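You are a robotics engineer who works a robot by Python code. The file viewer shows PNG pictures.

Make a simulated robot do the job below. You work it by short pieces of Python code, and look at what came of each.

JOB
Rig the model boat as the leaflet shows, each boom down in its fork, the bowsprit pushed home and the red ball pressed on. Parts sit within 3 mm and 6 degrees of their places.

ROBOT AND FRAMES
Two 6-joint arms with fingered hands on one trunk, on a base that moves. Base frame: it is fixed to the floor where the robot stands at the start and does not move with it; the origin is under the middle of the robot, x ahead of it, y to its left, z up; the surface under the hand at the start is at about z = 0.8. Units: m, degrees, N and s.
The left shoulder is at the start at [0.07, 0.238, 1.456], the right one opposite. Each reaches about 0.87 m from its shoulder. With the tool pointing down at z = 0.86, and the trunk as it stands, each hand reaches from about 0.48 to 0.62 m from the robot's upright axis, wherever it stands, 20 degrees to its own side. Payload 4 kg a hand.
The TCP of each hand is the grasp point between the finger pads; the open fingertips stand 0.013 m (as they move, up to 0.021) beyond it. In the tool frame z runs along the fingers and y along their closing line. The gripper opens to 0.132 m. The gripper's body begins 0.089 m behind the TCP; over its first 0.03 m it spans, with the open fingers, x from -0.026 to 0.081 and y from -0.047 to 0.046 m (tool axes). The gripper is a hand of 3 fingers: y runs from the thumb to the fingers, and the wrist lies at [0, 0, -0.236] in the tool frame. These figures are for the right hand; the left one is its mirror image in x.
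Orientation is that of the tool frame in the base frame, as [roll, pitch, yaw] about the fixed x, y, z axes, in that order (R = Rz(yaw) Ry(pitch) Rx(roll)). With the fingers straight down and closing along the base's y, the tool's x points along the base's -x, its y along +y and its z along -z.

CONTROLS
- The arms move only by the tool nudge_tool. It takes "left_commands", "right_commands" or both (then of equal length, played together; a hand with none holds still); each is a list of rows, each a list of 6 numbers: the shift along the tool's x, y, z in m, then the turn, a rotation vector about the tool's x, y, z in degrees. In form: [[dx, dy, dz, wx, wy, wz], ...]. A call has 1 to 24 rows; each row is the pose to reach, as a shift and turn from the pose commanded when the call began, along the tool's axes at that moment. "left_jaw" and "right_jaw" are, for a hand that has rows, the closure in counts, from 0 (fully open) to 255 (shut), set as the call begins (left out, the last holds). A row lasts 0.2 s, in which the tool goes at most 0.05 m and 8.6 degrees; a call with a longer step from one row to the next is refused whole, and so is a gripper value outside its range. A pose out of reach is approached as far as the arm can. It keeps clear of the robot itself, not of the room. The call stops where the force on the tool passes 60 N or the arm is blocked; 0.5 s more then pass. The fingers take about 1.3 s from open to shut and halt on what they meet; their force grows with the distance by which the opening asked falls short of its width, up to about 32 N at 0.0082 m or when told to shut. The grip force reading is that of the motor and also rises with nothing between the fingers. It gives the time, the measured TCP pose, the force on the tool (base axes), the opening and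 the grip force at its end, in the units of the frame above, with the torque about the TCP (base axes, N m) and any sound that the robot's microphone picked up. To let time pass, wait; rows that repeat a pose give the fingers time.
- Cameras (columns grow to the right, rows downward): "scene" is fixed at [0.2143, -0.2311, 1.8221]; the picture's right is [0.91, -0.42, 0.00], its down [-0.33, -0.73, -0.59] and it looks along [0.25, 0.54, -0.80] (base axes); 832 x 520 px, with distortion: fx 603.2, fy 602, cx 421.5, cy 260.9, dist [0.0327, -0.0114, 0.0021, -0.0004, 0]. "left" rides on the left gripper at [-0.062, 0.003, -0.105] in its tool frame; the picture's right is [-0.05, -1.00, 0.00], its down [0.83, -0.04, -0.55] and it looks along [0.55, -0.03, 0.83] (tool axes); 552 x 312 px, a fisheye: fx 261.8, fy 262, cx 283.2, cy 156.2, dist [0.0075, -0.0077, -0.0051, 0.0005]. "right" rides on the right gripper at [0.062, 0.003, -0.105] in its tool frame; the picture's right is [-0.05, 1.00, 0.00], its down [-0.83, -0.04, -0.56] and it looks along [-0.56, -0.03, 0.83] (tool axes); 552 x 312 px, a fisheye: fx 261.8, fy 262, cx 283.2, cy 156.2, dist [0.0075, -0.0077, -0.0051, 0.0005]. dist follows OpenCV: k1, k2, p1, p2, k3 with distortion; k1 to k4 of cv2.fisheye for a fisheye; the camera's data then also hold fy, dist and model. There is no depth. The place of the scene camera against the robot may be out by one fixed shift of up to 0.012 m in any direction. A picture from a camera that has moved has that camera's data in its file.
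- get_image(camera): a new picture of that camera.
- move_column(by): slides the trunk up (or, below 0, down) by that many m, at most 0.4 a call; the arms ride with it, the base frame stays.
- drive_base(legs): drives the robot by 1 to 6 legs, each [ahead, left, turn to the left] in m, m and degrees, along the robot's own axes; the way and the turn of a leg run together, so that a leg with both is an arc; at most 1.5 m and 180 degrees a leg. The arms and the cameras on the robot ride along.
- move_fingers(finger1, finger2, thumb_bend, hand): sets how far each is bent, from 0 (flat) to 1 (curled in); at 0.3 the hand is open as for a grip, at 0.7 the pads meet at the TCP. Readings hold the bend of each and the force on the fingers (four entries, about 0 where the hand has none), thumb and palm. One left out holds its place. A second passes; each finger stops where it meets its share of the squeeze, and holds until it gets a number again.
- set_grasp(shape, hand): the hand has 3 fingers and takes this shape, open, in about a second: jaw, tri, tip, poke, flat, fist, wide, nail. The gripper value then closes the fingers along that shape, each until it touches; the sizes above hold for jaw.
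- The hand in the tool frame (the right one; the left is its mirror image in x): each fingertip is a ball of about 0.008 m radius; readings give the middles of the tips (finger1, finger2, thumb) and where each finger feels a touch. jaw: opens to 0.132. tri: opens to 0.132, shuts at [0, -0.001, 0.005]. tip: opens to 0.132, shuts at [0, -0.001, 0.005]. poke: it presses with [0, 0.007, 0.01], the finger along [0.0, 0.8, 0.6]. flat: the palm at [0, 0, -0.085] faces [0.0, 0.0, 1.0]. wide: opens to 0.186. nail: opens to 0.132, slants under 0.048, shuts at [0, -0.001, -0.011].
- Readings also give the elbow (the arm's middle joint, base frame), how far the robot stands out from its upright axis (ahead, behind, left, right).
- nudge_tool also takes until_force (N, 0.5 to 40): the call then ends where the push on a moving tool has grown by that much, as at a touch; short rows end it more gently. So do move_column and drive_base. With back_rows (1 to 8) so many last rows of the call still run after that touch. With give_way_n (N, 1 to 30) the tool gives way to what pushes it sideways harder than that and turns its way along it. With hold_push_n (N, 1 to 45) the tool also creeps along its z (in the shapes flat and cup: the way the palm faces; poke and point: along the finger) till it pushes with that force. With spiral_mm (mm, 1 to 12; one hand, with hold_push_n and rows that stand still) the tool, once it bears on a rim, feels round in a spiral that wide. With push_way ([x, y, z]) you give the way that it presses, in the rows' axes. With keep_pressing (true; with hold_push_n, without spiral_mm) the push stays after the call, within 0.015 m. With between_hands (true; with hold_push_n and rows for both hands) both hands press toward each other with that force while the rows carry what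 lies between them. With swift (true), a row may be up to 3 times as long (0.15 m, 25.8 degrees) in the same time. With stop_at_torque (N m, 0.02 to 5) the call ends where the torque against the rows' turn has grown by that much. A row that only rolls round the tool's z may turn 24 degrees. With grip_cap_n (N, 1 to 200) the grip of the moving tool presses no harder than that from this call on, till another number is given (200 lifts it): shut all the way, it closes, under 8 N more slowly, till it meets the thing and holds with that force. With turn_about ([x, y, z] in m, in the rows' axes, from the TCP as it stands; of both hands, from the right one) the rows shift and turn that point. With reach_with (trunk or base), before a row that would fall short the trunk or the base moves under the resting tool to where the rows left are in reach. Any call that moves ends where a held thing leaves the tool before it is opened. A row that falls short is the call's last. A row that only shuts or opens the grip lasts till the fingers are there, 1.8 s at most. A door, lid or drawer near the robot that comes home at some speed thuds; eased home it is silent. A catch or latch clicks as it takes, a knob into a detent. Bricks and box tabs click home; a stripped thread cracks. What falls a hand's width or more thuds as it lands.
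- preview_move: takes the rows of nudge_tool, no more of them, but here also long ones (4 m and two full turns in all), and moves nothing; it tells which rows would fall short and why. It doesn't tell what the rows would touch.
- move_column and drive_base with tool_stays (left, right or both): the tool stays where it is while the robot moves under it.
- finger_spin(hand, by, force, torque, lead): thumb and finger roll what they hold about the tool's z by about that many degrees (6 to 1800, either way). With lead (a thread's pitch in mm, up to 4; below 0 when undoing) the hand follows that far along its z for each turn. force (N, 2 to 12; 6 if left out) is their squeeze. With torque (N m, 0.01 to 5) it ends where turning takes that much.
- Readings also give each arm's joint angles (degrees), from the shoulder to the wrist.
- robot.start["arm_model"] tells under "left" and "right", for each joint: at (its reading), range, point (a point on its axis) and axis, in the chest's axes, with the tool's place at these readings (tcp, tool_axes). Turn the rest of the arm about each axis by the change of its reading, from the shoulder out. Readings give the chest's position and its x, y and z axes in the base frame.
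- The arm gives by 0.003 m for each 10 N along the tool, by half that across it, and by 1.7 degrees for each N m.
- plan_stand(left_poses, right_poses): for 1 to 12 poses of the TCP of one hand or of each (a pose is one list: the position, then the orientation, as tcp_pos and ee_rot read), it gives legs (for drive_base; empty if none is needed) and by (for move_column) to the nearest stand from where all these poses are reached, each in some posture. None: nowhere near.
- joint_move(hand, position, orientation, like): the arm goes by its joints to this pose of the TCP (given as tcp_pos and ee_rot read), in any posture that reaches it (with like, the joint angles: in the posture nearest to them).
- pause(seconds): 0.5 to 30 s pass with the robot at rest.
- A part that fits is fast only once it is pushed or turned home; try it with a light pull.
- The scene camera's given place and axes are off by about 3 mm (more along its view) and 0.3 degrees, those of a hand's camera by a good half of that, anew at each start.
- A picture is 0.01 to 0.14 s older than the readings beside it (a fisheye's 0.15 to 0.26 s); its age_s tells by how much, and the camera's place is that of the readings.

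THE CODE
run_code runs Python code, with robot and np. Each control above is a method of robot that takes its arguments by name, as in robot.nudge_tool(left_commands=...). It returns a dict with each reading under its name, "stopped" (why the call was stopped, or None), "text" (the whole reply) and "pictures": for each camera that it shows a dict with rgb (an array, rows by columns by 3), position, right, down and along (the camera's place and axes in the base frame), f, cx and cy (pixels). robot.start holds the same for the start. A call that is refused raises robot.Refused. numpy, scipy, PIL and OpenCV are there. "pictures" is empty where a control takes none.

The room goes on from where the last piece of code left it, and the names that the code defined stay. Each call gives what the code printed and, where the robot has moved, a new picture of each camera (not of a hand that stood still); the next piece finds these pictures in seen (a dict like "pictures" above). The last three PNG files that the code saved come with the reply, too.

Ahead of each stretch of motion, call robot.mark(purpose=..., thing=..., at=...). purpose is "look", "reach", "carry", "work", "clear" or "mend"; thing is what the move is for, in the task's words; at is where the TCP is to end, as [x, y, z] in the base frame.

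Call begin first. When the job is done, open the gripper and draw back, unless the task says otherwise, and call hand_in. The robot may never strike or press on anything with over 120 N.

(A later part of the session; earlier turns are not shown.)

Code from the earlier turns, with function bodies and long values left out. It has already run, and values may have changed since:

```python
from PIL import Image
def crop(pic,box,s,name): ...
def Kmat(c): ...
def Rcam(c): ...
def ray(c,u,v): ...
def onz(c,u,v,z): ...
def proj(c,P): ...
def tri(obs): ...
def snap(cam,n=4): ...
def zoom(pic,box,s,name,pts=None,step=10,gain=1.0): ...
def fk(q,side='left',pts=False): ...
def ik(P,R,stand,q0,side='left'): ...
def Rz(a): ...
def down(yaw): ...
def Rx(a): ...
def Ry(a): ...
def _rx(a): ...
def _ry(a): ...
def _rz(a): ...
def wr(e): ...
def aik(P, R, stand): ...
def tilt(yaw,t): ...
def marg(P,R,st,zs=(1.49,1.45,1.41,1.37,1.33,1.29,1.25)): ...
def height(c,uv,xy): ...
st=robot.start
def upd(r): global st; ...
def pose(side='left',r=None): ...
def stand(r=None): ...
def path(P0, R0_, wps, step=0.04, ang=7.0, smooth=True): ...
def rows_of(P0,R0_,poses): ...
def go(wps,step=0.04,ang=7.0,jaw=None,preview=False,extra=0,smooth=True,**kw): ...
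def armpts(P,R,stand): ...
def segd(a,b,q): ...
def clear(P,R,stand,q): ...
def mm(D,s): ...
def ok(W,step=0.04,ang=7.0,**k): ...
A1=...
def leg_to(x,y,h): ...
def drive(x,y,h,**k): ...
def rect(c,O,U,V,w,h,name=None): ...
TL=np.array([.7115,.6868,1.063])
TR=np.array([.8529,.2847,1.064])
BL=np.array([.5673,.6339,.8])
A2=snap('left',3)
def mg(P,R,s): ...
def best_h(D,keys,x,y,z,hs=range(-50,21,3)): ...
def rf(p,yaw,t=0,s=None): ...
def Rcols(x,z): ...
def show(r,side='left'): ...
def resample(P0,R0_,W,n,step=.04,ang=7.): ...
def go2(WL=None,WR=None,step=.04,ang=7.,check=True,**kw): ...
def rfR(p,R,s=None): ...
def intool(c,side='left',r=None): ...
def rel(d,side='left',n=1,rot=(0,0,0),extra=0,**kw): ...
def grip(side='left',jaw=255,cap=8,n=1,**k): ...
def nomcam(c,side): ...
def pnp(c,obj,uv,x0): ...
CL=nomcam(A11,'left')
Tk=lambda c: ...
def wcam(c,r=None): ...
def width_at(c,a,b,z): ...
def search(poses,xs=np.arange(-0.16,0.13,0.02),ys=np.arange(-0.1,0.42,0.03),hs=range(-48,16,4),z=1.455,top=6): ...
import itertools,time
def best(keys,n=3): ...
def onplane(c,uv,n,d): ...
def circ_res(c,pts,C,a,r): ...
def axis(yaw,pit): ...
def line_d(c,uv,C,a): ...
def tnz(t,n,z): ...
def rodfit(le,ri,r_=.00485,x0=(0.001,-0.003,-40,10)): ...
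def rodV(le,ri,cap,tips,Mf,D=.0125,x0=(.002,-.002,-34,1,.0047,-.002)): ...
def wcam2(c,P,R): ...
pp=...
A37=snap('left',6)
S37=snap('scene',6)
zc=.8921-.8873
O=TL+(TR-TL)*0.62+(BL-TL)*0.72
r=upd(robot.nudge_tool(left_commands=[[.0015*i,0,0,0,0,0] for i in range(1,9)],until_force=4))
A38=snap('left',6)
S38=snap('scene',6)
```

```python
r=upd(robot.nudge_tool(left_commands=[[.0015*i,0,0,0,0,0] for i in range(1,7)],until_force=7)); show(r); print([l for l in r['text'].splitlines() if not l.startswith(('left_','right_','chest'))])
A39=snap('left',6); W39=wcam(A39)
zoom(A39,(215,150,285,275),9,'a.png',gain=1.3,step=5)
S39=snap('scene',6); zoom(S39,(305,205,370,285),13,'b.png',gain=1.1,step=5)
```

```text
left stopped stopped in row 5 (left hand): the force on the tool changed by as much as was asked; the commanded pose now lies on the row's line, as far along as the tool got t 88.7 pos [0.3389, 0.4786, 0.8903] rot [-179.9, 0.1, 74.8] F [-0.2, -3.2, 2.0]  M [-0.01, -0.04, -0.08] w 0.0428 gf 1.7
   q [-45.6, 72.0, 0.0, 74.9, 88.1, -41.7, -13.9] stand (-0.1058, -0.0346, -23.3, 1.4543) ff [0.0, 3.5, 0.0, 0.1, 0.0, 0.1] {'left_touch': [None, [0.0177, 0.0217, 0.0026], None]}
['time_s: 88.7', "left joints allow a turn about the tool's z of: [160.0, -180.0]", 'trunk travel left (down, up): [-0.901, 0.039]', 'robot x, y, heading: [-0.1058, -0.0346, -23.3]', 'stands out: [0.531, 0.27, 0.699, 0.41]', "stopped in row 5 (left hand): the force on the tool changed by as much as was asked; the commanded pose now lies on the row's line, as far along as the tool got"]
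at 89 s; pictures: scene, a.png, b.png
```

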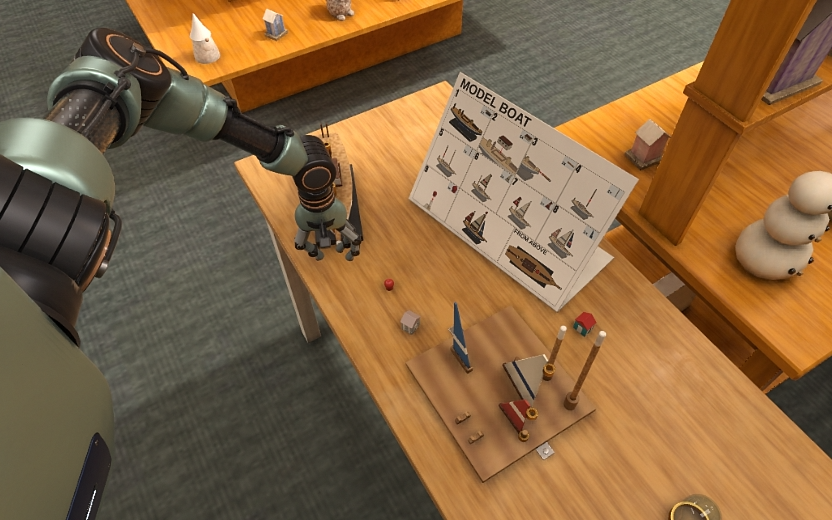

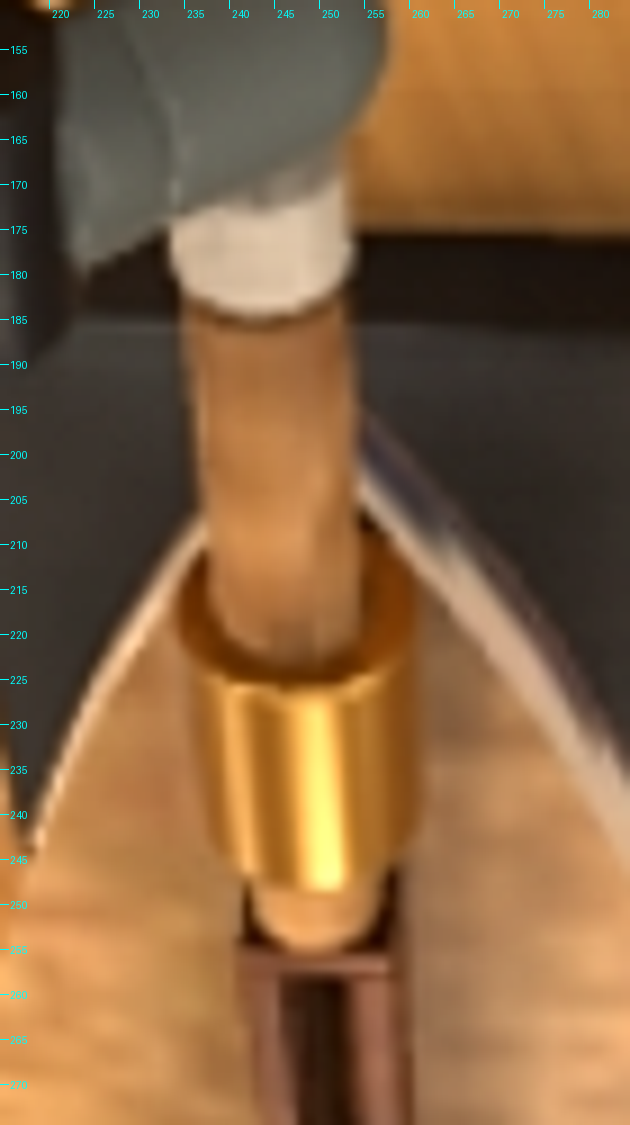

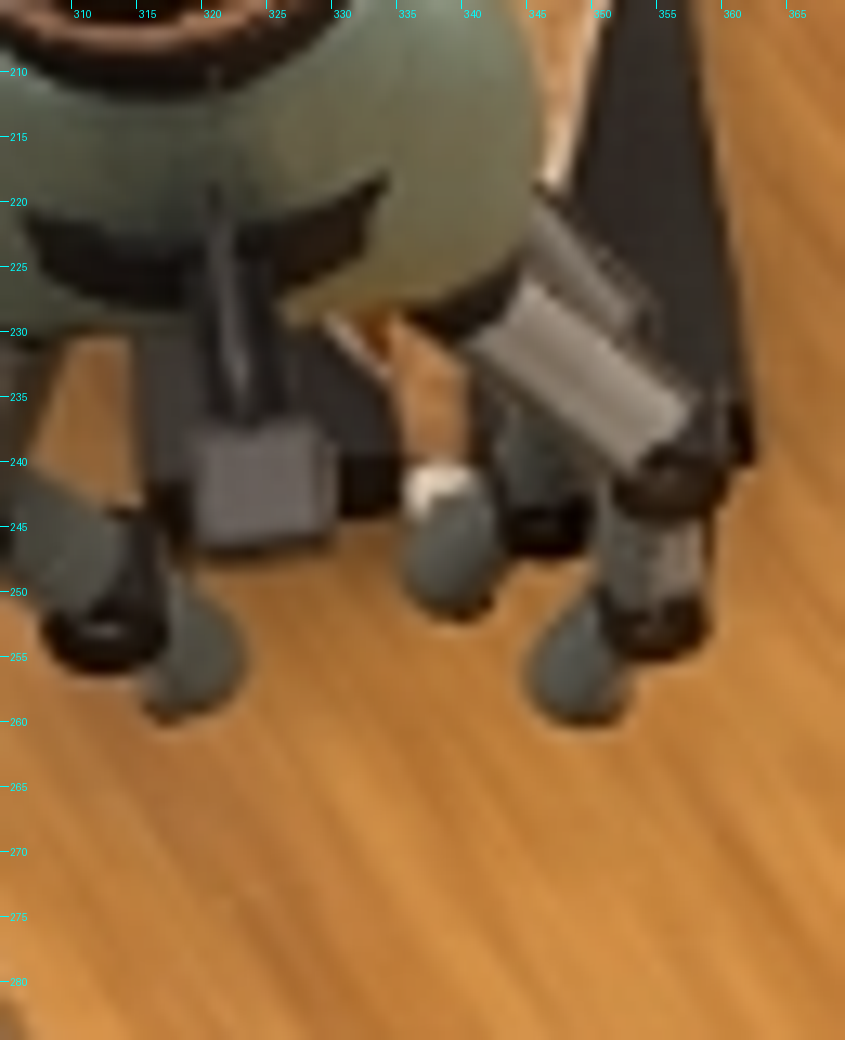

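```python
def side(h,tau=8):
    z=np.array([np.cos(np.radians(h))*np.cos(np.radians(tau)),np.sin(np.radians(h))*np.cos(np.radians(tau)),-np.sin(np.radians(tau))])
    x=np.array([0,0,-1.]); x=x-z*(x@z); x/=np.linalg.norm(x); return np.array([x,np.cross(z,x),z]).T
def mg2(P,R,s):
    a=aik(P,R,s)
    if a is None: return -99
    return min(a[-1],(a[1]+2)*1.5,a[3]-18)
S_=(-0.106,-0.035,-23.3,1.455)
print('here m1',[(h,round(mg2((.626,.058,1.02),side(h),S_))) for h in range(-80,21,10)])
print('here m2',[(h,round(mg2((.617,.12,.95),side(h),S_))) for h in range(-90,-40,10)])
print('here m1p',[(h,round(min(mg2((.399,.63,z),side(h),S_) for z in(1.09,1.14)))) for h in range(-60,101,10)])
grid2=list(itertools.product(np.arange(-0.25,0.11,0.04),np.arange(-0.12,0.42,0.05),range(-36,17,6)))
def bh(Ps,hs,g): return max((min(mg2(P,side(h),(*g,1.455)) for P in Ps),h) for h in hs)
SR_={h:side(h) for h in range(-120,121,5)}
side0=side
def bh(Ps,hs,g): return max((min(mg2(P,SR_[h],(*g,1.455)) for P in Ps),h) for h in hs)
out=[]
for g in grid2:
    a=bh([(.626,.058,1.02),(.626,.058,1.07)],range(-70,1,10),g)
    c=bh([(.617,.12,.95),(.617,.12,1.1)],range(-85,-64,10),g)
    b=bh([(.399,.63,1.09),(.399,.63,1.14)],range(-40,71,10),g)
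    d=bh([(.431,.75,1.02),(.431,.75,1.07)],range(-40,31,10),g)
    out.append((g,a,b,c,d))
for name,idx in(('m1+m1p',(1,2)),('all',(1,2,3,4)),('m1p m2 m2p',(2,3,4))):
    out.sort(key=lambda o:-min(o[i][0] for i in idx)); print(name)
    for o in out[:5]: print('  ',np.round(o[0],2),[(round(v[0]),v[1]) for v in o[1:]])
```

```text
here m1 [(-80, -99), (-70, -99), (-60, 12), (-50, 20), (-40, 10), (-30, -3), (-20, -13), (-10, -7), (0, 4), (10, 5), (20, -1)]
here m2 [(-90, -99), (-80, -99), (-70, -99), (-60, -99), (-50, -99)]
here m1p [(-60, -99), (-50, -99), (-40, -99), (-30, -99), (-20, -99), (-10, -13), (0, -99), (10, -99), (20, -99), (30, -99), (40, -99), (50, -99), (60, -99), (70, -99), (80, -99), (90, 13), (100, 10)]
m1+m1p
   [-0.01 -0.12  0.  ] [(20, -50), (21, 70), (-99, -65), (-99, 30)]
   [-0.05 -0.07 -6.  ] [(19, -40), (19, 70), (-99, -65), (-99, 30)]
   [-0.05 -0.12  0.  ] [(18, -40), (27, 70), (-99, -65), (-99, 30)]
   [ -0.05   0.03 -12.  ] [(18, -60), (18, 70), (-99, -65), (16, 20)]
   [ 0.07 -0.12  6.  ] [(19, -60), (18, 70), (-99, -65), (-99, 30)]
all
   [ 0.07 -0.02  0.  ] [(14, -70), (15, 70), (13, -65), (16, 30)]
   [ 0.03  0.03 -6.  ] [(14, -70), (16, 70), (11, -65), (15, 10)]
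   [ -0.01   0.08 -12.  ] [(15, -70), (14, 60), (8, -65), (10, 0)]
   [ 0.07  0.03 -6.  ] [(14, -70), (9, 70), (19, -65), (7, 10)]
   [ -0.01   0.13 -12.  ] [(7, -70), (18, 60), (9, -65), (8, -10)]
m1p m2 m2p
   [0.07 0.03 0.  ] [(5, -70), (22, 70), (13, -65), (16, 10)]
   [ 0.07 -0.02  0.  ] [(14, -70), (15, 70), (13, -65), (16, 30)]
   [ 0.03  0.08 -6.  ] [(5, -70), (19, 60), (13, -65), (12, 0)]
   [ 0.03  0.03 -6.  ] [(14, -70), (16, 70), (11, -65), (15, 10)]
   [ -0.01   0.13 -12.  ] [(7, -70), (18, 60), (9, -65), (8, -10)]
at 89 s; pictures: none, as the robot has not moved
```

```python
import inspect
print(st['text'])
sc=snap('scene',4); lc=snap('left',3); rc=snap('right',3)
Image.fromarray(sc['rgb']).resize((1664,1040),Image.BICUBIC).save('a.png')
Image.fromarray(lc['rgb']).resize((1104,624),Image.BICUBIC).save('b.png')
Image.fromarray(rc['rgb']).resize((1104,624),Image.BICUBIC).save('c.png')
```

```text
time_s: 88.7
left_tcp_pos: [0.3389, 0.4786, 0.8903]
left_ee_rot: [-179.9, 0.1, 74.8]
left_ft_force: [-0.2, -3.2, 2.0]
left_moment: [-0.01, -0.04, -0.08]
left_width: 0.0428
left_finger_force: 1.7
left_shape: fingers
left_bend: [0.52, 0.62, 0.64]
left_finger forces: [0.0, 3.5, 0.0, 0.1, 0.0, 0.1]
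left_fingertips: [[-0.0119, 0.0382, 0.0046], [0.0118, 0.0216, 0.0053], [-0.0007, -0.0192, 0.0044]]
left_touch: [-, [0.0177, 0.0217, 0.0026], -]
left_joint angles: [-45.6, 72.0, 0.0, 74.9, 88.1, -41.7, -13.9]
left_elbow: [0.1246, 0.4565, 1.3629]
right_tcp_pos: [0.2709, -0.3264, 1.1808]
right_ee_rot: [136.4, -89.9, 110.7]
right_ft_force: [-0.4, -0.7, -0.9]
right_moment: [0.02, 0.02, -0.02]
right_width: 0.0801
right_finger_force: 0.1
right_shape: jaw
right_bend: [0.46, 0.46, 0.46]
right_finger forces: [0.0, 0.0, 0.0, 0.0, 0.0, 0.0]
right_fingertips: [[0.013, 0.0489, 0.0053], [-0.0114, 0.0477, 0.0049], [0.0002, -0.0482, 0.0042]]
right_joint angles: [8.2, 19.9, 0.0, 90.8, 109.9, -89.9, 8.8]
right_elbow: [-0.1083, -0.4138, 1.1607]
left joints allow a turn about the tool's z of: [160.0, -180.0]
trunk travel left (down, up): [-0.901, 0.039]
robot x, y, heading: [-0.1058, -0.0346, -23.3]
stands out: [0.531, 0.27, 0.699, 0.41]
chest position: [-0.1028, -0.0365, 1.4543]
chest axes: [[0.9194, -0.3934, -0.0013], [0.3934, 0.9194, -0.0007], [0.0015, 0.0001, 1.0]]
stopped in row 5 (left hand): the force on the tool changed by as much as was asked; the commanded pose now lies on the row's line, as far along as the tool got
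at 89 s; pictures: a.png, b.png, c.png
```

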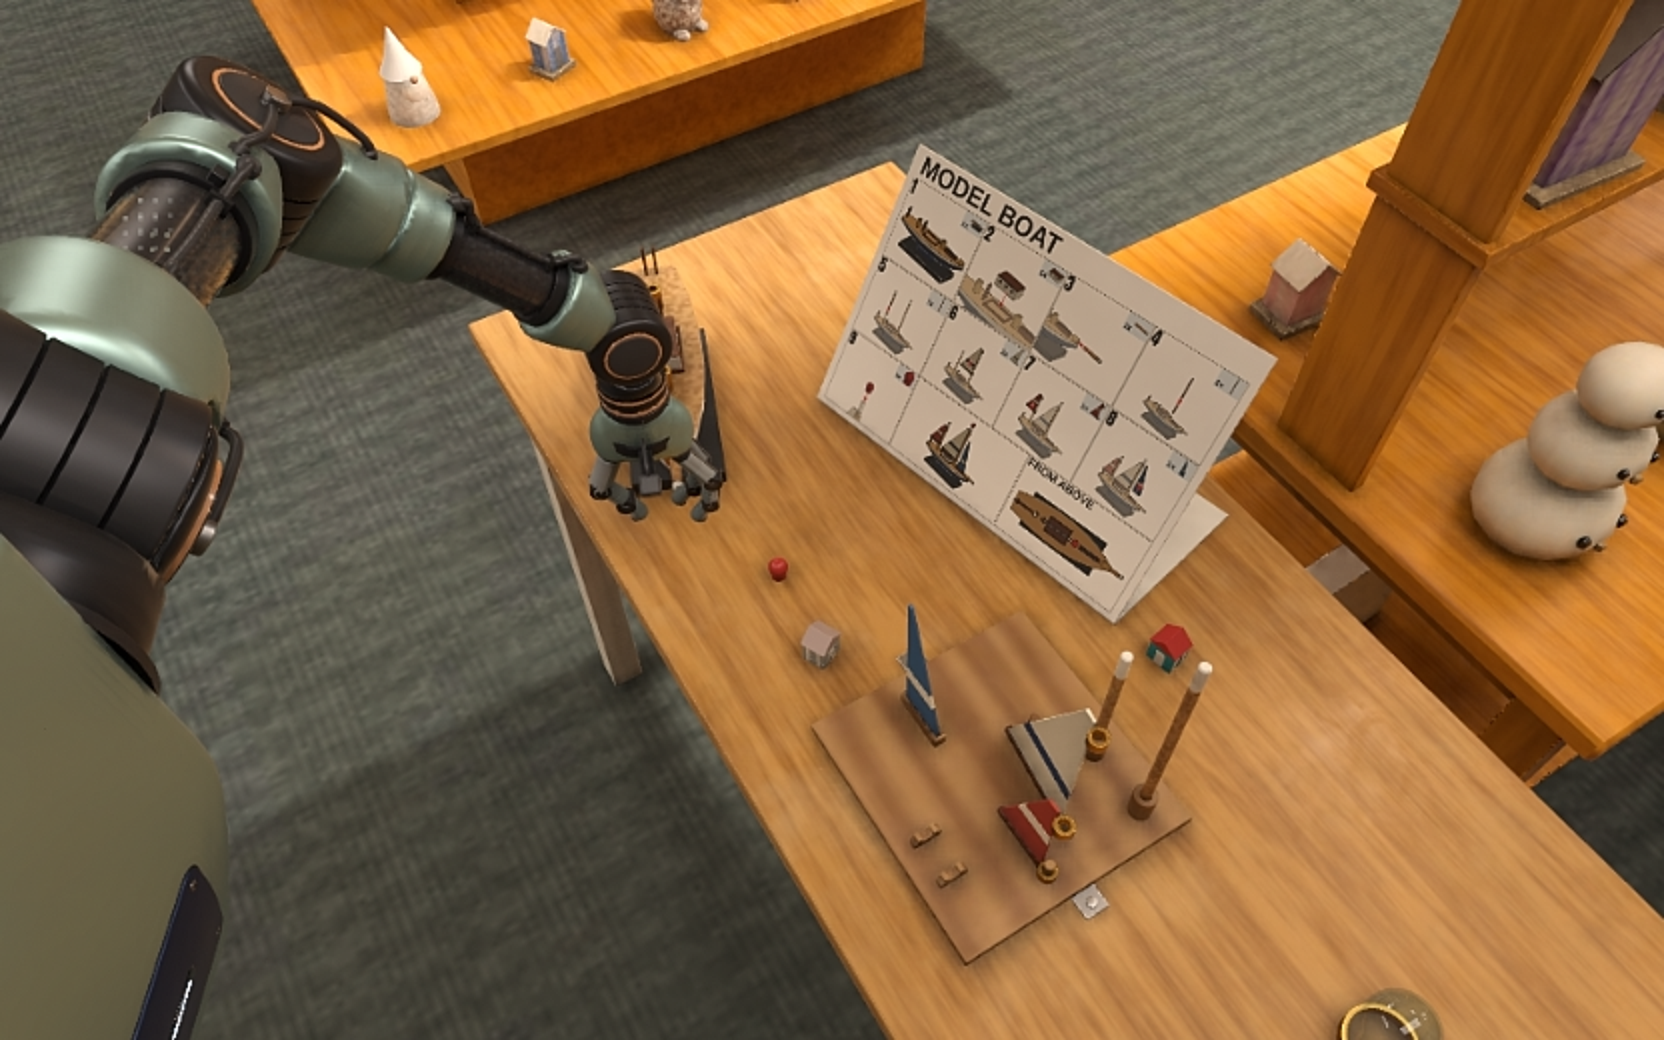

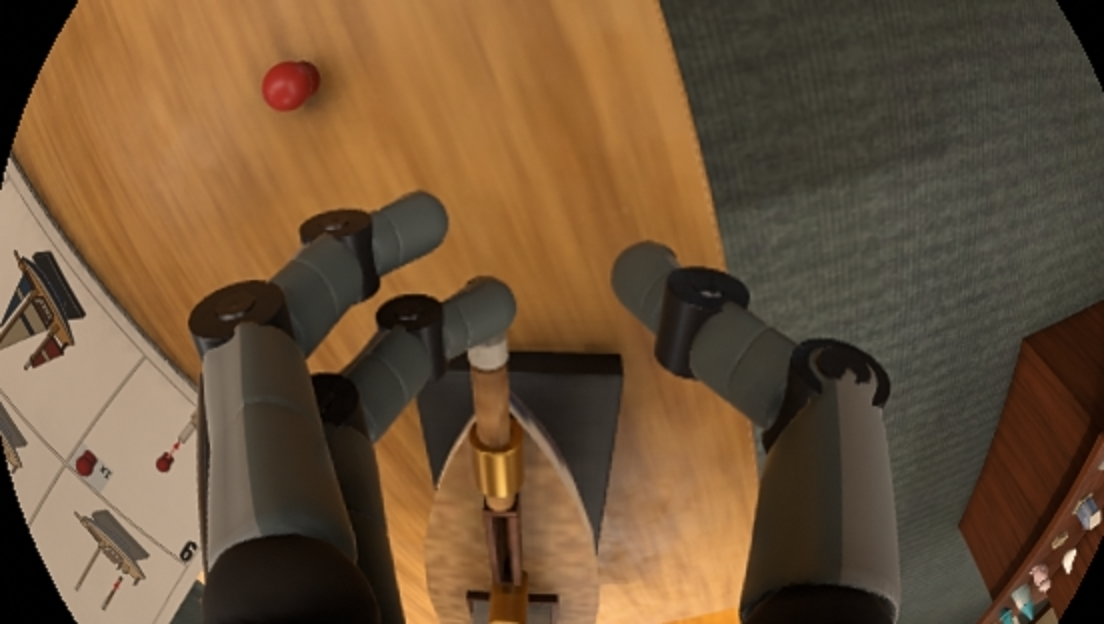

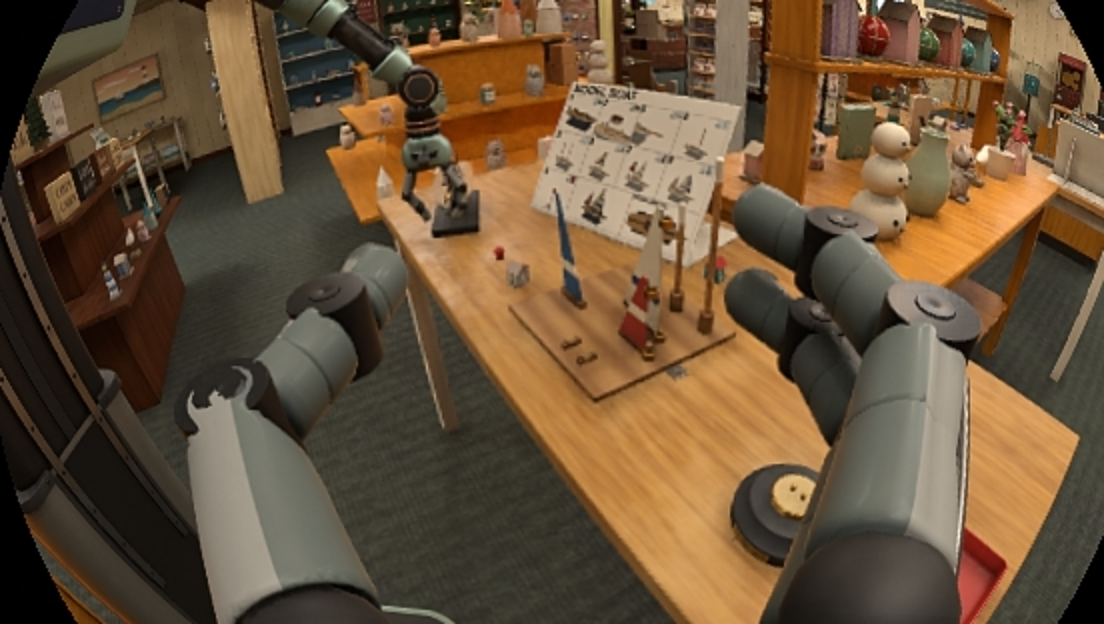

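```python
s=stand()
MM=np.array([0.626,0.058,1.018])
for h in (-40,-50,-55,-60,-65,-70):
    R=side(h,8)
    print(h,[None if aik(MM-d*R[:,2],R,s) is None else np.round(aik(MM-d*R[:,2],R,s)) for d in (0,0.12)])
P0,R0=pose()
for h in (-50,-60):
    R=side(h,8)
    W=[(P0-0.02*R0[:,0]+[0,0,0.002],R0),(P0-0.035*R0[:,0]+[0,0,0.05],R0),(np.array([0.42,0.33,1.06]),Rz(20)@R0@Ry(-45)),(MM-0.13*R[:,2]+[0,0,0.01],R),(MM,R)]
    ps=path(P0,R0,W,0.04,7)
    print(h,len(ps),ok(W))
    q=np.array(st['left_joint angles'])
    for P,Rr in ps:
        q,e=ik(P,Rr,s,q); print(np.round(P,3),np.round(Rr[:,2],2),np.round(q),round(e,3))
```

```text
-40 [array([ 6., 25., 65., 28., 25.]), array([-19.,  39.,  85.,  24.,  35.])]
-50 [array([12., 27., 55., 43., 20.]), array([-11.,  42.,  72.,  41.,  29.])]
-55 [array([16., 28., 48., 51., 16.]), array([-5., 42., 64., 50., 25.])]
-60 [array([22., 28., 38., 60., 12.]), array([ 3., 41., 54., 61., 20.])]
-65 [array([32., 28., 22., 70.,  4.]), array([13., 40., 41., 72., 13.])]
-70 [None, None]
20 left hand would fall short: row 1, 2, 3, 4, 5, 6, 7, 8, 9, 10, 11, 12, 13, 14, 15, 16 (row 1: joint 1 at its end (1 is at the shoulder); short by 0.005 m and 0.0 degrees; another posture of the arm reaches the last pose; with reach_with the robot looks for a place from which the rows are in reach)
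left fingertips at the last pose, as now bent (base frame): [[0.662, 0.08, 1.032], [0.647, 0.071, 1.008], [0.617, 0.045, 1.02]]
-50 20 False
[0.331 0.452 0.909] [-0. -0. -1.] [-60.  85.   0.  84.  96. -30.  -5.] 0.0
[0.33  0.443 0.944] [-0.   -0.02 -1.  ] [-58.  90.   0.  82. 107. -42. -10.] 0.178
[0.334 0.43  0.969] [-0.01 -0.13 -0.99] [-55.  90.   0.  76. 123. -51. -24.] 0.243
[0.343 0.416 0.992] [-0.01 -0.23 -0.97] [-53.  90.   0.  71. 134. -58. -31.] 0.267
[0.355 0.401 1.014] [-0.01 -0.34 -0.94] [-52.  90.   0.  68. 142. -64. -35.] 0.262
[0.37  0.385 1.032] [ 0.   -0.44 -0.9 ] [-50.  90.   0.  66. 148. -67. -36.] 0.236
[0.387 0.368 1.046] [ 0.01 -0.53 -0.85] [-49.  90.   0.  66. 154. -69. -36.] 0.194
[0.403 0.35  1.056] [ 0.03 -0.62 -0.78] [-49.  90.   0.  66. 160. -69. -36.] 0.14
[0.419 0.332 1.06 ] [ 0.06 -0.7  -0.71] [-48.  89.   0.  68. 164. -66. -36.] 0.074
[0.433 0.313 1.06 ] [ 0.13 -0.75 -0.65] [-44.  85.   0.  70. 164. -63. -34.] 0.053
[0.447 0.292 1.059] [ 0.21 -0.78 -0.58] [-40.  80.   0.  72. 164. -60. -32.] 0.039
[0.463 0.27  1.058] [ 0.29 -0.81 -0.51] [-36.  76.   0.  74. 164. -55. -30.] 0.025
[0.479 0.246 1.056] [ 0.37 -0.82 -0.43] [-33.  70.   0.  77. 164. -50. -30.] 0.006
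[0.495 0.222 1.054] [ 0.45 -0.82 -0.35] [-27.  63.   0.  78. 161. -47. -28.] 0.0
[0.513 0.197 1.051] [ 0.53 -0.81 -0.27] [-22.  56.   0.  77. 158. -44. -27.] 0.0
[0.532 0.172 1.048] [ 0.6  -0.78 -0.19] [-17.  49.   0.  76. 156. -41. -27.] 0.0
[0.553 0.144 1.044] [ 0.64 -0.76 -0.14] [-11.  42.   0.  74. 151. -40. -26.] 0.0
[0.577 0.115 1.037] [ 0.64 -0.76 -0.14] [ -4.  37.   0.  69. 141. -40. -21.] 0.0
[0.601 0.086 1.028] [ 0.64 -0.76 -0.14] [  4.  32.   0.  63. 133. -42. -19.] 0.0
[0.626 0.058 1.018] [ 0.64 -0.76 -0.14] [ 12.  27.   0.  54. 128. -43. -20.] 0.0
19 left hand would fall short: row 1, 2, 3, 4, 5, 6, 7, 8, 9, 10, 11, 12, 13 (row 1: joint 1 at its end (1 is at the shoulder); short by 0.005 m and 0.0 degrees; another posture of the arm reaches the last pose; with reach_with the robot looks for a place from which the rows are in reach)
left fingertips at the last pose, as now bent (base frame): [[0.665, 0.074, 1.032], [0.648, 0.068, 1.008], [0.614, 0.047, 1.02]]
-60 19 False
[0.331 0.452 0.909] [-0. -0. -1.] [-60.  86.   0.  84.  97. -30.  -5.] 0.0
[0.33  0.443 0.945] [-0.   -0.02 -1.  ] [-58.  90.   0.  81. 107. -42. -11.] 0.179
[0.334 0.43  0.969] [-0.01 -0.13 -0.99] [-55.  90.   0.  76. 123. -51. -24.] 0.245
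[0.342 0.415 0.993] [-0.01 -0.24 -0.97] [-53.  90.   0.  71. 134. -59. -31.] 0.269
[0.354 0.4   1.014] [-0.01 -0.34 -0.94] [-52.  90.   0.  68. 142. -64. -35.] 0.265
[0.369 0.385 1.033] [ 0.   -0.44 -0.9 ] [-50.  90.   0.  66. 148. -68. -36.] 0.239
[0.385 0.368 1.047] [ 0.01 -0.54 -0.84] [-49.  90.   0.  66. 154. -69. -37.] 0.197
[0.403 0.35  1.056] [ 0.03 -0.62 -0.78] [-49.  90.   0.  66. 160. -69. -37.] 0.141
[0.419 0.331 1.06 ] [ 0.06 -0.7  -0.71] [-48.  89.   0.  68. 164. -66. -36.] 0.071
[0.437 0.311 1.06 ] [ 0.12 -0.76 -0.64] [-43.  85.   0.  70. 164. -63. -34.] 0.027
[0.457 0.289 1.059] [ 0.19 -0.81 -0.56] [-34.  76.   0.  71. 157. -61. -28.] 0.0
[0.48  0.265 1.057] [ 0.26 -0.84 -0.47] [-23.  67.   0.  68. 149. -62. -23.] 0.0
[0.503 0.24  1.054] [ 0.33 -0.86 -0.38] [-15.  60.   0.  66. 145. -62. -21.] 0.0
[0.527 0.214 1.051] [ 0.39 -0.87 -0.29] [ -9.  53.   0.  63. 143. -62. -20.] 0.0
[0.549 0.186 1.048] [ 0.46 -0.87 -0.2 ] [ -3.  47.   0.  59. 142. -61. -21.] 0.0
[0.57  0.157 1.044] [ 0.5  -0.86 -0.14] [  2.  42.   0.  56. 140. -60. -21.] 0.0
[0.59  0.124 1.037] [ 0.5  -0.86 -0.14] [  9.  37.   0.  52. 133. -59. -20.] 0.0
[0.609 0.091 1.028] [ 0.5  -0.86 -0.14] [ 15.  33.   0.  46. 128. -60. -21.] 0.0
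[0.626 0.058 1.018] [ 0.5  -0.86 -0.14] [ 22.  28.   0.  38. 123. -60. -24.] 0.0
at 89 s; pictures: scene
```

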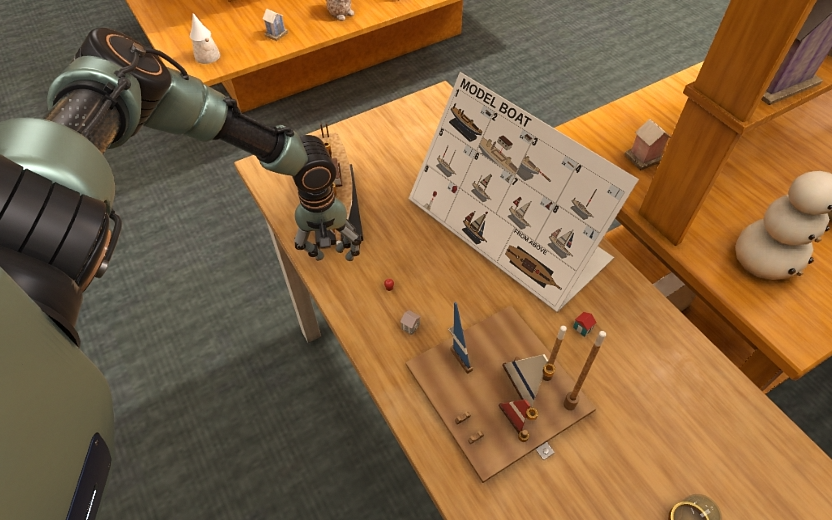

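```python
def fkw(q,s=None,sd='left'):
    x,y,h,z=s or stand(); p_,r_=fk(np.array(q,float),sd); return np.array([x,y,z])+Rz(h)@p_,Rz(h)@r_
def handpts(P,R,open_=0.05):
    pts=[]
    for x in (-0.028,0.028):
        for y,z in ((open_+0.008,0.013),(0.075,-0.045),(0.046,-0.089),(0.046,-0.138),(0.035,-0.236)):
            for sg in (-1,1): pts.append([x,sg*y,z])
    pts+=[[-0.085,0,-0.09],[-0.085,0,-0.125]]
    return P+np.array(pts)@R.T
R=side(-55,8)
for W in ([(P0-0.035*R0[:,0]+[0,0,0.002],R0),(np.array([0.325,0.37,0.93]),R0),(np.array([0.37,0.27,1.01]),Rz(12)@R0@Ry(-25)),(np.array([0.46,0.19,1.05]),Rz(35)@R0@Ry(-58)),(MM-0.11*R[:,2]+[0,0,0.012],R)],):
    ps=path(P0,R0,W,0.04,7)
    print(len(ps),ok(W))
    q=np.array(st['left_joint angles'])
    for P,Rr in ps:
        q,e=ik(P,Rr,s,q); hp=handpts(P,Rr)
        print(np.round(P,3),np.round(Rr[:,2],2),np.round(q),round(e,3),'minz',hp[:,2].min().round(3),'jib',np.linalg.norm(hp-[0.484,0.243,0.97],axis=1).min().round(3),clear(P,Rr,s,[0.484,0.243,0.97]))
```

```text
17 left hand would fall short: row 2, 3, 4, 5, 6, 7, 8, 9, 10, 11, 12, 13, 14, 15, 16 (row 2: the arm can't take that pose from this posture; short by 0.007 m and 0.0 degrees; another posture of the arm reaches the last pose; with reach_with the robot looks for a place from which the rows are in reach)
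left fingertips at the last pose, as now bent (base frame): [[0.6, 0.165, 1.059], [0.584, 0.158, 1.035], [0.552, 0.135, 1.047]]
17 False
[0.329 0.441 0.893] [-0. -0. -1.] [-48.  73.   0.  83.  81. -41.  -2.] 0.0 minz 0.88 jib 0.179 0.232
[0.326 0.405 0.908] [-0. -0. -1.] [-57.  83.   0.  92.  81. -34.  11.] 0.0 minz 0.895 jib 0.149 0.22
Traceback (most recent call last):
  File "code87", line 17, in <module>
    print(np.round(P,3),np.round(Rr[:,2],2),np.round(q),round(e,3),'minz',hp[:,2].min().round(3),'jib',np.linalg.norm(hp-[0.484,0.243,0.97],axis=1).min().round(3),clear(P,Rr,s,[0.484,0.243,0.97]))
                                                                                                                                                                   ~~~~~^^^^^^^^^^^^^^^^^^^^^^^^^^^
  File "code7", line 11, in clear
    Sh,El,W=armpts(P,R,stand); q=np.array(q)
    ^^^^^^^
TypeError: cannot unpack non-iterable NoneType object
at 89 s; pictures: scene
```

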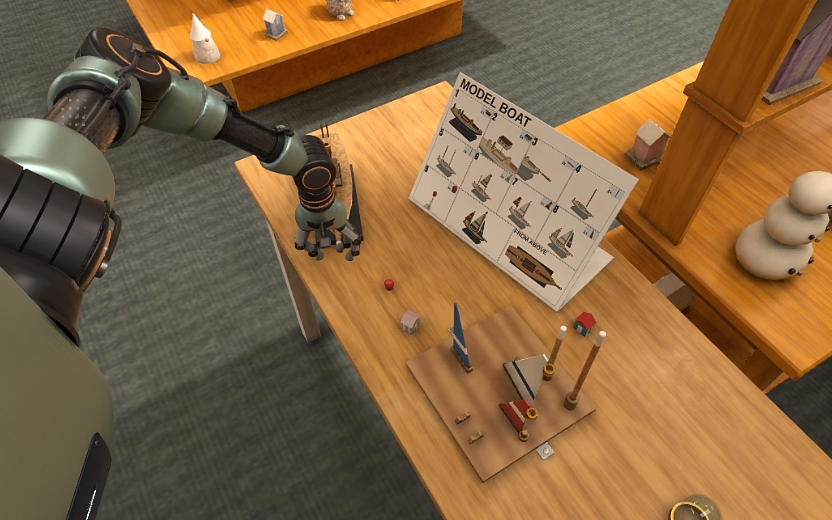

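```python
def chk(ps,obs,s=None,q=None,open_=0.05):
    s=s or stand(); q=np.array(st['left_joint angles']) if q is None else q
    for P,Rr in ps:
        q,e=ik(P,Rr,s,q); hp=handpts(P,Rr,open_)
        try: cl=[clear(P,Rr,s,o) for o in obs]
        except Exception: cl=None
        print(np.round(P,3),np.round(Rr[:,2],2),np.round(q),round(e,3),'minz',hp[:,2].min().round(3),[float(np.linalg.norm(hp-o,axis=1).min().round(3)) for o in obs],cl)
q0=np.array(st['left_joint angles'])
Pa=P0-0.03*R0[:,0]+[0.003,0,0.002]
qa,_=ik(Pa,R0,s,q0)
Ppre=MM-0.11*R[:,2]+[0,0,0.012]
qb,_=ik(Ppre,R,s,[-5,42,0,64,150,-50,-25])
print(qa,qb)
ps=[fkw(qa+(qb-qa)*t) for t in np.linspace(0,1,11)]
chk(ps,[np.array([0.484,0.243,0.97])])
```

```text
[-46.0348  72.2204   0.      80.5537  82.35   -42.0914  -5.5848] [ -4.7301  41.9719   0.      66.104  144.7909 -48.8393 -22.2135]
[0.334 0.45  0.892] [-0. -0. -1.] [-46.  72.   0.  81.  82. -42.  -6.] 0.0 minz 0.879 [0.184] [np.float64(0.235)]
[0.348 0.42  0.89 ] [ 0.03 -0.12 -0.99] [-42.  69.   0.  79.  89. -43.  -7.] 0.0 minz 0.871 [0.161] [np.float64(0.229)]
[0.365 0.388 0.89 ] [ 0.08 -0.24 -0.97] [-38.  66.   0.  78.  95. -43.  -9.] 0.0 minz 0.866 [0.136] [np.float64(0.22)]
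[0.385 0.354 0.895] [ 0.13 -0.35 -0.93] [-34.  63.   0.  76. 101. -44. -11.] 0.0 minz 0.866 [0.11] [np.float64(0.209)]
[0.408 0.32  0.903] [ 0.2  -0.46 -0.86] [-30.  60.   0.  75. 107. -45. -12.] 0.0 minz 0.87 [0.08] [np.float64(0.197)]
[0.432 0.287 0.916] [ 0.26 -0.56 -0.78] [-25.  57.   0.  73. 114. -45. -14.] 0.0 minz 0.881 [0.049] [np.float64(0.183)]
[0.458 0.254 0.934] [ 0.33 -0.65 -0.68] [-21.  54.   0.  72. 120. -46. -16.] 0.0 minz 0.897 [0.04] [np.float64(0.166)]
[0.485 0.223 0.956] [ 0.4  -0.72 -0.56] [-17.  51.   0.  70. 126. -47. -17.] 0.0 minz 0.919 [0.067] [np.float64(0.148)]
[0.512 0.195 0.983] [ 0.46 -0.77 -0.43] [-13.  48.   0.  69. 132. -47. -19.] 0.0 minz 0.946 [0.062] [np.float64(0.129)]
[0.538 0.169 1.012] [ 0.52 -0.8  -0.29] [ -9.  45.   0.  68. 139. -48. -21.] 0.0 minz 0.979 [0.055] [np.float64(0.109)]
[0.564 0.147 1.045] [ 0.57 -0.81 -0.14] [ -5.  42.   0.  66. 145. -49. -22.] 0.0 minz 1.016 [0.077] [np.float64(0.089)]
at 89 s; pictures: none, as the robot has not moved
```

```python
def hz(h,tau): return side(h,tau)
Wa=Pa-0.236*R0[:,2]; Wb=Ppre-0.236*R[:,2]
Wl=[(P0-0.028*R0[:,0]+[0.002,0,0.002],R0)]
for t,tau,h,dz in ((0.2,68,-101,0.012),(0.45,40,-90,0.035),(0.72,18,-73,0.035),(1,8,-55,0)):
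    Rr=side(h,tau); Wp=Wa+(Wb-Wa)*t+[0,0,dz]; Wl.append((Wp+0.236*Rr[:,2],Rr))
ps=path(P0,R0,Wl,0.04,7); print(len(ps),ok(Wl))
chk(ps,[np.array([0.484,0.243,0.97]),np.array([0.362,0.489,0.887])])
```

```text
16 True
[0.334 0.442 0.893] [-0.01 -0.03 -1.  ] [-46.  72.   0.  81.  85. -42.  -7.] 0.0 minz 0.879 [0.179, 0.05] [np.float64(0.235), np.float64(0.182)]
[0.334 0.408 0.898] [-0.03 -0.14 -0.99] [-44.  72.   0.  81.  92. -45. -11.] 0.0 minz 0.881 [0.153, 0.078] [np.float64(0.228), np.float64(0.185)]
[0.335 0.375 0.903] [-0.05 -0.25 -0.97] [-42.  70.   0.  82.  98. -48. -14.] 0.0 minz 0.883 [0.129, 0.109] [np.float64(0.22), np.float64(0.186)]
[0.336 0.344 0.911] [-0.07 -0.36 -0.93] [-39.  69.   0.  81. 103. -51. -17.] 0.0 minz 0.888 [0.109, 0.137] [np.float64(0.213), np.float64(0.186)]
[0.34  0.315 0.922] [-0.06 -0.46 -0.89] [-38.  68.   0.  82. 110. -52. -18.] 0.0 minz 0.897 [0.091, 0.155] [np.float64(0.208), np.float64(0.188)]
[0.347 0.285 0.938] [-0.05 -0.55 -0.83] [-38.  68.   0.  83. 117. -53. -19.] 0.0 minz 0.911 [0.076, 0.175] [np.float64(0.204), np.float64(0.194)]
[0.357 0.258 0.958] [-0.04 -0.64 -0.77] [-36.  68.   0.  84. 123. -54. -20.] 0.0 minz 0.929 [0.069, 0.198] [np.float64(0.2), np.float64(0.2)]
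[0.369 0.233 0.977] [-0.02 -0.72 -0.7 ] [-34.  67.   0.  84. 128. -56. -20.] 0.0 minz 0.948 [0.059, 0.218] [np.float64(0.194), np.float64(0.204)]
[0.382 0.213 0.995] [ 0.02 -0.78 -0.62] [-32.  66.   0.  83. 133. -57. -20.] 0.0 minz 0.964 [0.048, 0.231] [np.float64(0.189), np.float64(0.205)]
[0.399 0.193 1.015] [ 0.08 -0.83 -0.55] [-31.  65.   0.  85. 139. -55. -21.] 0.0 minz 0.983 [0.05, 0.247] [np.float64(0.185), np.float64(0.21)]
[0.421 0.176 1.034] [ 0.15 -0.87 -0.47] [-29.  64.   0.  85. 143. -54. -20.] 0.0 minz 1.003 [0.062, 0.253] [np.float64(0.178), np.float64(0.215)]
[0.446 0.162 1.049] [ 0.22 -0.9  -0.38] [-24.  60.   0.  83. 144. -54. -19.] 0.0 minz 1.018 [0.076, 0.253] [np.float64(0.167), np.float64(0.215)]
[0.472 0.155 1.054] [ 0.29 -0.91 -0.3 ] [-19.  55.   0.  79. 144. -55. -18.] 0.0 minz 1.024 [0.085, 0.245] [np.float64(0.151), np.float64(0.205)]
[0.499 0.151 1.054] [ 0.39 -0.89 -0.25] [-15.  51.   0.  76. 145. -52. -19.] 0.0 minz 1.023 [0.083, 0.239] [np.float64(0.135), np.float64(0.199)]
[0.53  0.148 1.051] [ 0.48 -0.86 -0.19] [-11.  47.   0.  72. 145. -50. -20.] 0.0 minz 1.021 [0.083, 0.233] [np.float64(0.114), np.float64(0.193)]
[0.564 0.147 1.045] [ 0.57 -0.81 -0.14] [ -5.  42.   0.  66. 145. -49. -22.] 0.0 minz 1.016 [0.077, 0.227] [np.float64(0.089), np.float64(0.187)]
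at 89 s; pictures: scene
```

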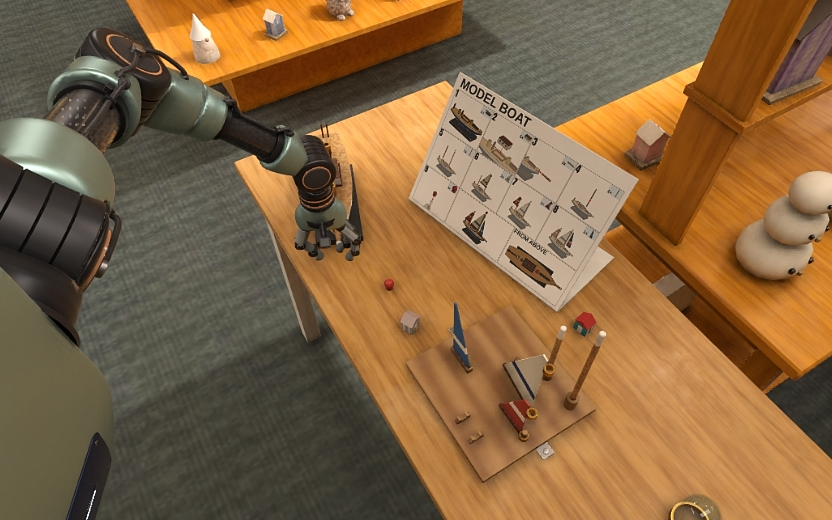

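```python
Wl=[(P0-0.028*R0[:,0]+[0.002,0,0.002],R0)]
for t,tau,h,dz in ((0.2,68,-101,0.018),(0.45,40,-90,0.045),(0.72,18,-75,0.042),(1,8,-55,0)):
    Rr=side(h,tau); Wp=Wa+(Wb-Wa)*t+[0,0,dz]; Wl.append((Wp+0.236*Rr[:,2],Rr))
if ok(Wl):
    robot.mark(purpose='clear',thing='bowsprit',at=[float(v) for v in Wl[0][0]])
    go2(Wl[:1])
    robot.mark(purpose='reach',thing='long mast',at=[float(v) for v in MM])
    go2(Wl[1:],left_jaw=130)
```

```text
left stopped None t 89.4 pos [0.3349, 0.4519, 0.8925] rot [-180.0, -0.2, 75.0] F [-0.4, 0.2, -0.1]  M [0.01, -0.06, -0.02] w 0.0428 gf 0.0
   q [-49.0, 74.2, 0.0, 81.3, 84.3, -39.2, -5.0] stand (-0.1058, -0.0346, -23.3, 1.4543) ff [0.1, 0.0, 0.1, 0.0, 0.0, 0.0] {}
left stopped None t 92.9 pos [0.564, 0.1479, 1.0488] rot [-178.6, 82.3, 126.6] F [0.0, 1.4, 0.4]  M [0.0, -0.01, -0.01] w 0.0641 gf 0.0
   q [-6.3, 42.9, 0.0, 67.8, 146.7, -48.3, -22.8] stand (-0.1058, -0.0347, -23.3, 1.4553) ff [0.1, 0.0, 0.0, 0.0, 0.0, 0.0] {}
at 93 s; pictures: scene, right, left
```

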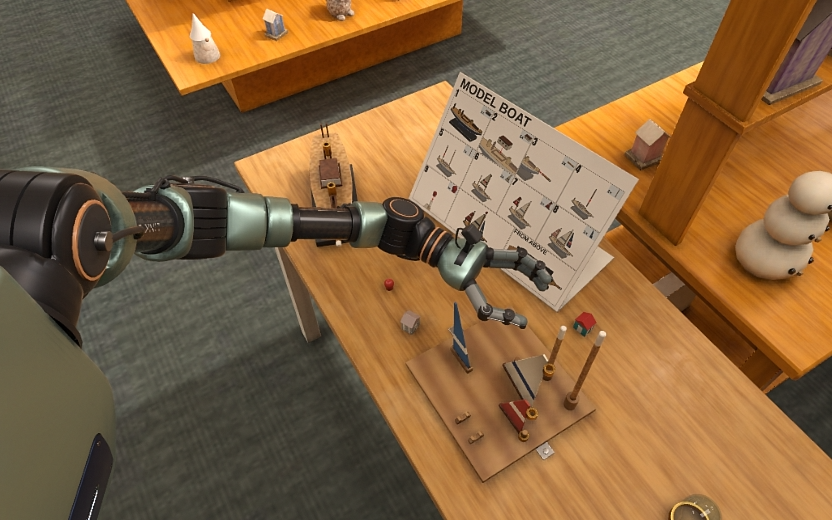

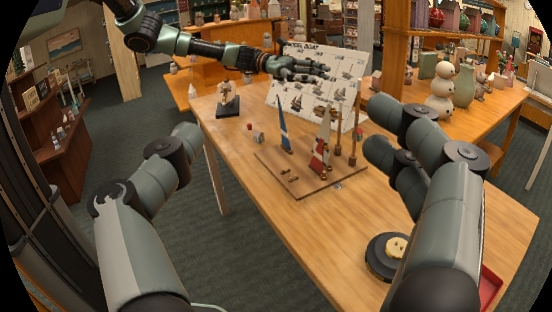

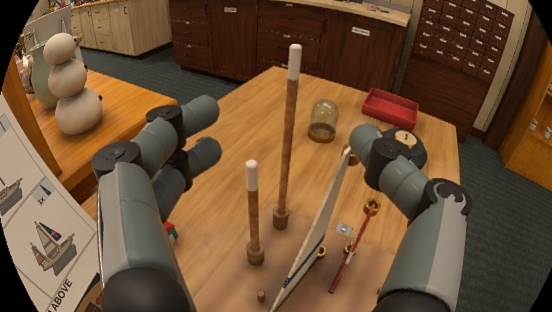

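```python
l1=wcam(snap('left',5)); sc1=snap('scene',4); r1=snap('right',4)
zoom(l1,(220,30,400,312),5,'a.png',pts=proj(l1,np.array([[0.626,0.058,1.06],[0.626,0.058,0.831],[0.617,0.12,0.985],[0.617,0.12,0.831]])),gain=1.2)
zoom(sc1,(490,300,630,450),7,'b.png',gain=1.3)
zoom(sc1,(295,115,370,255),8,'c.png',gain=1.3)
```

```text
at 93 s; pictures: a.png, b.png, c.png
```

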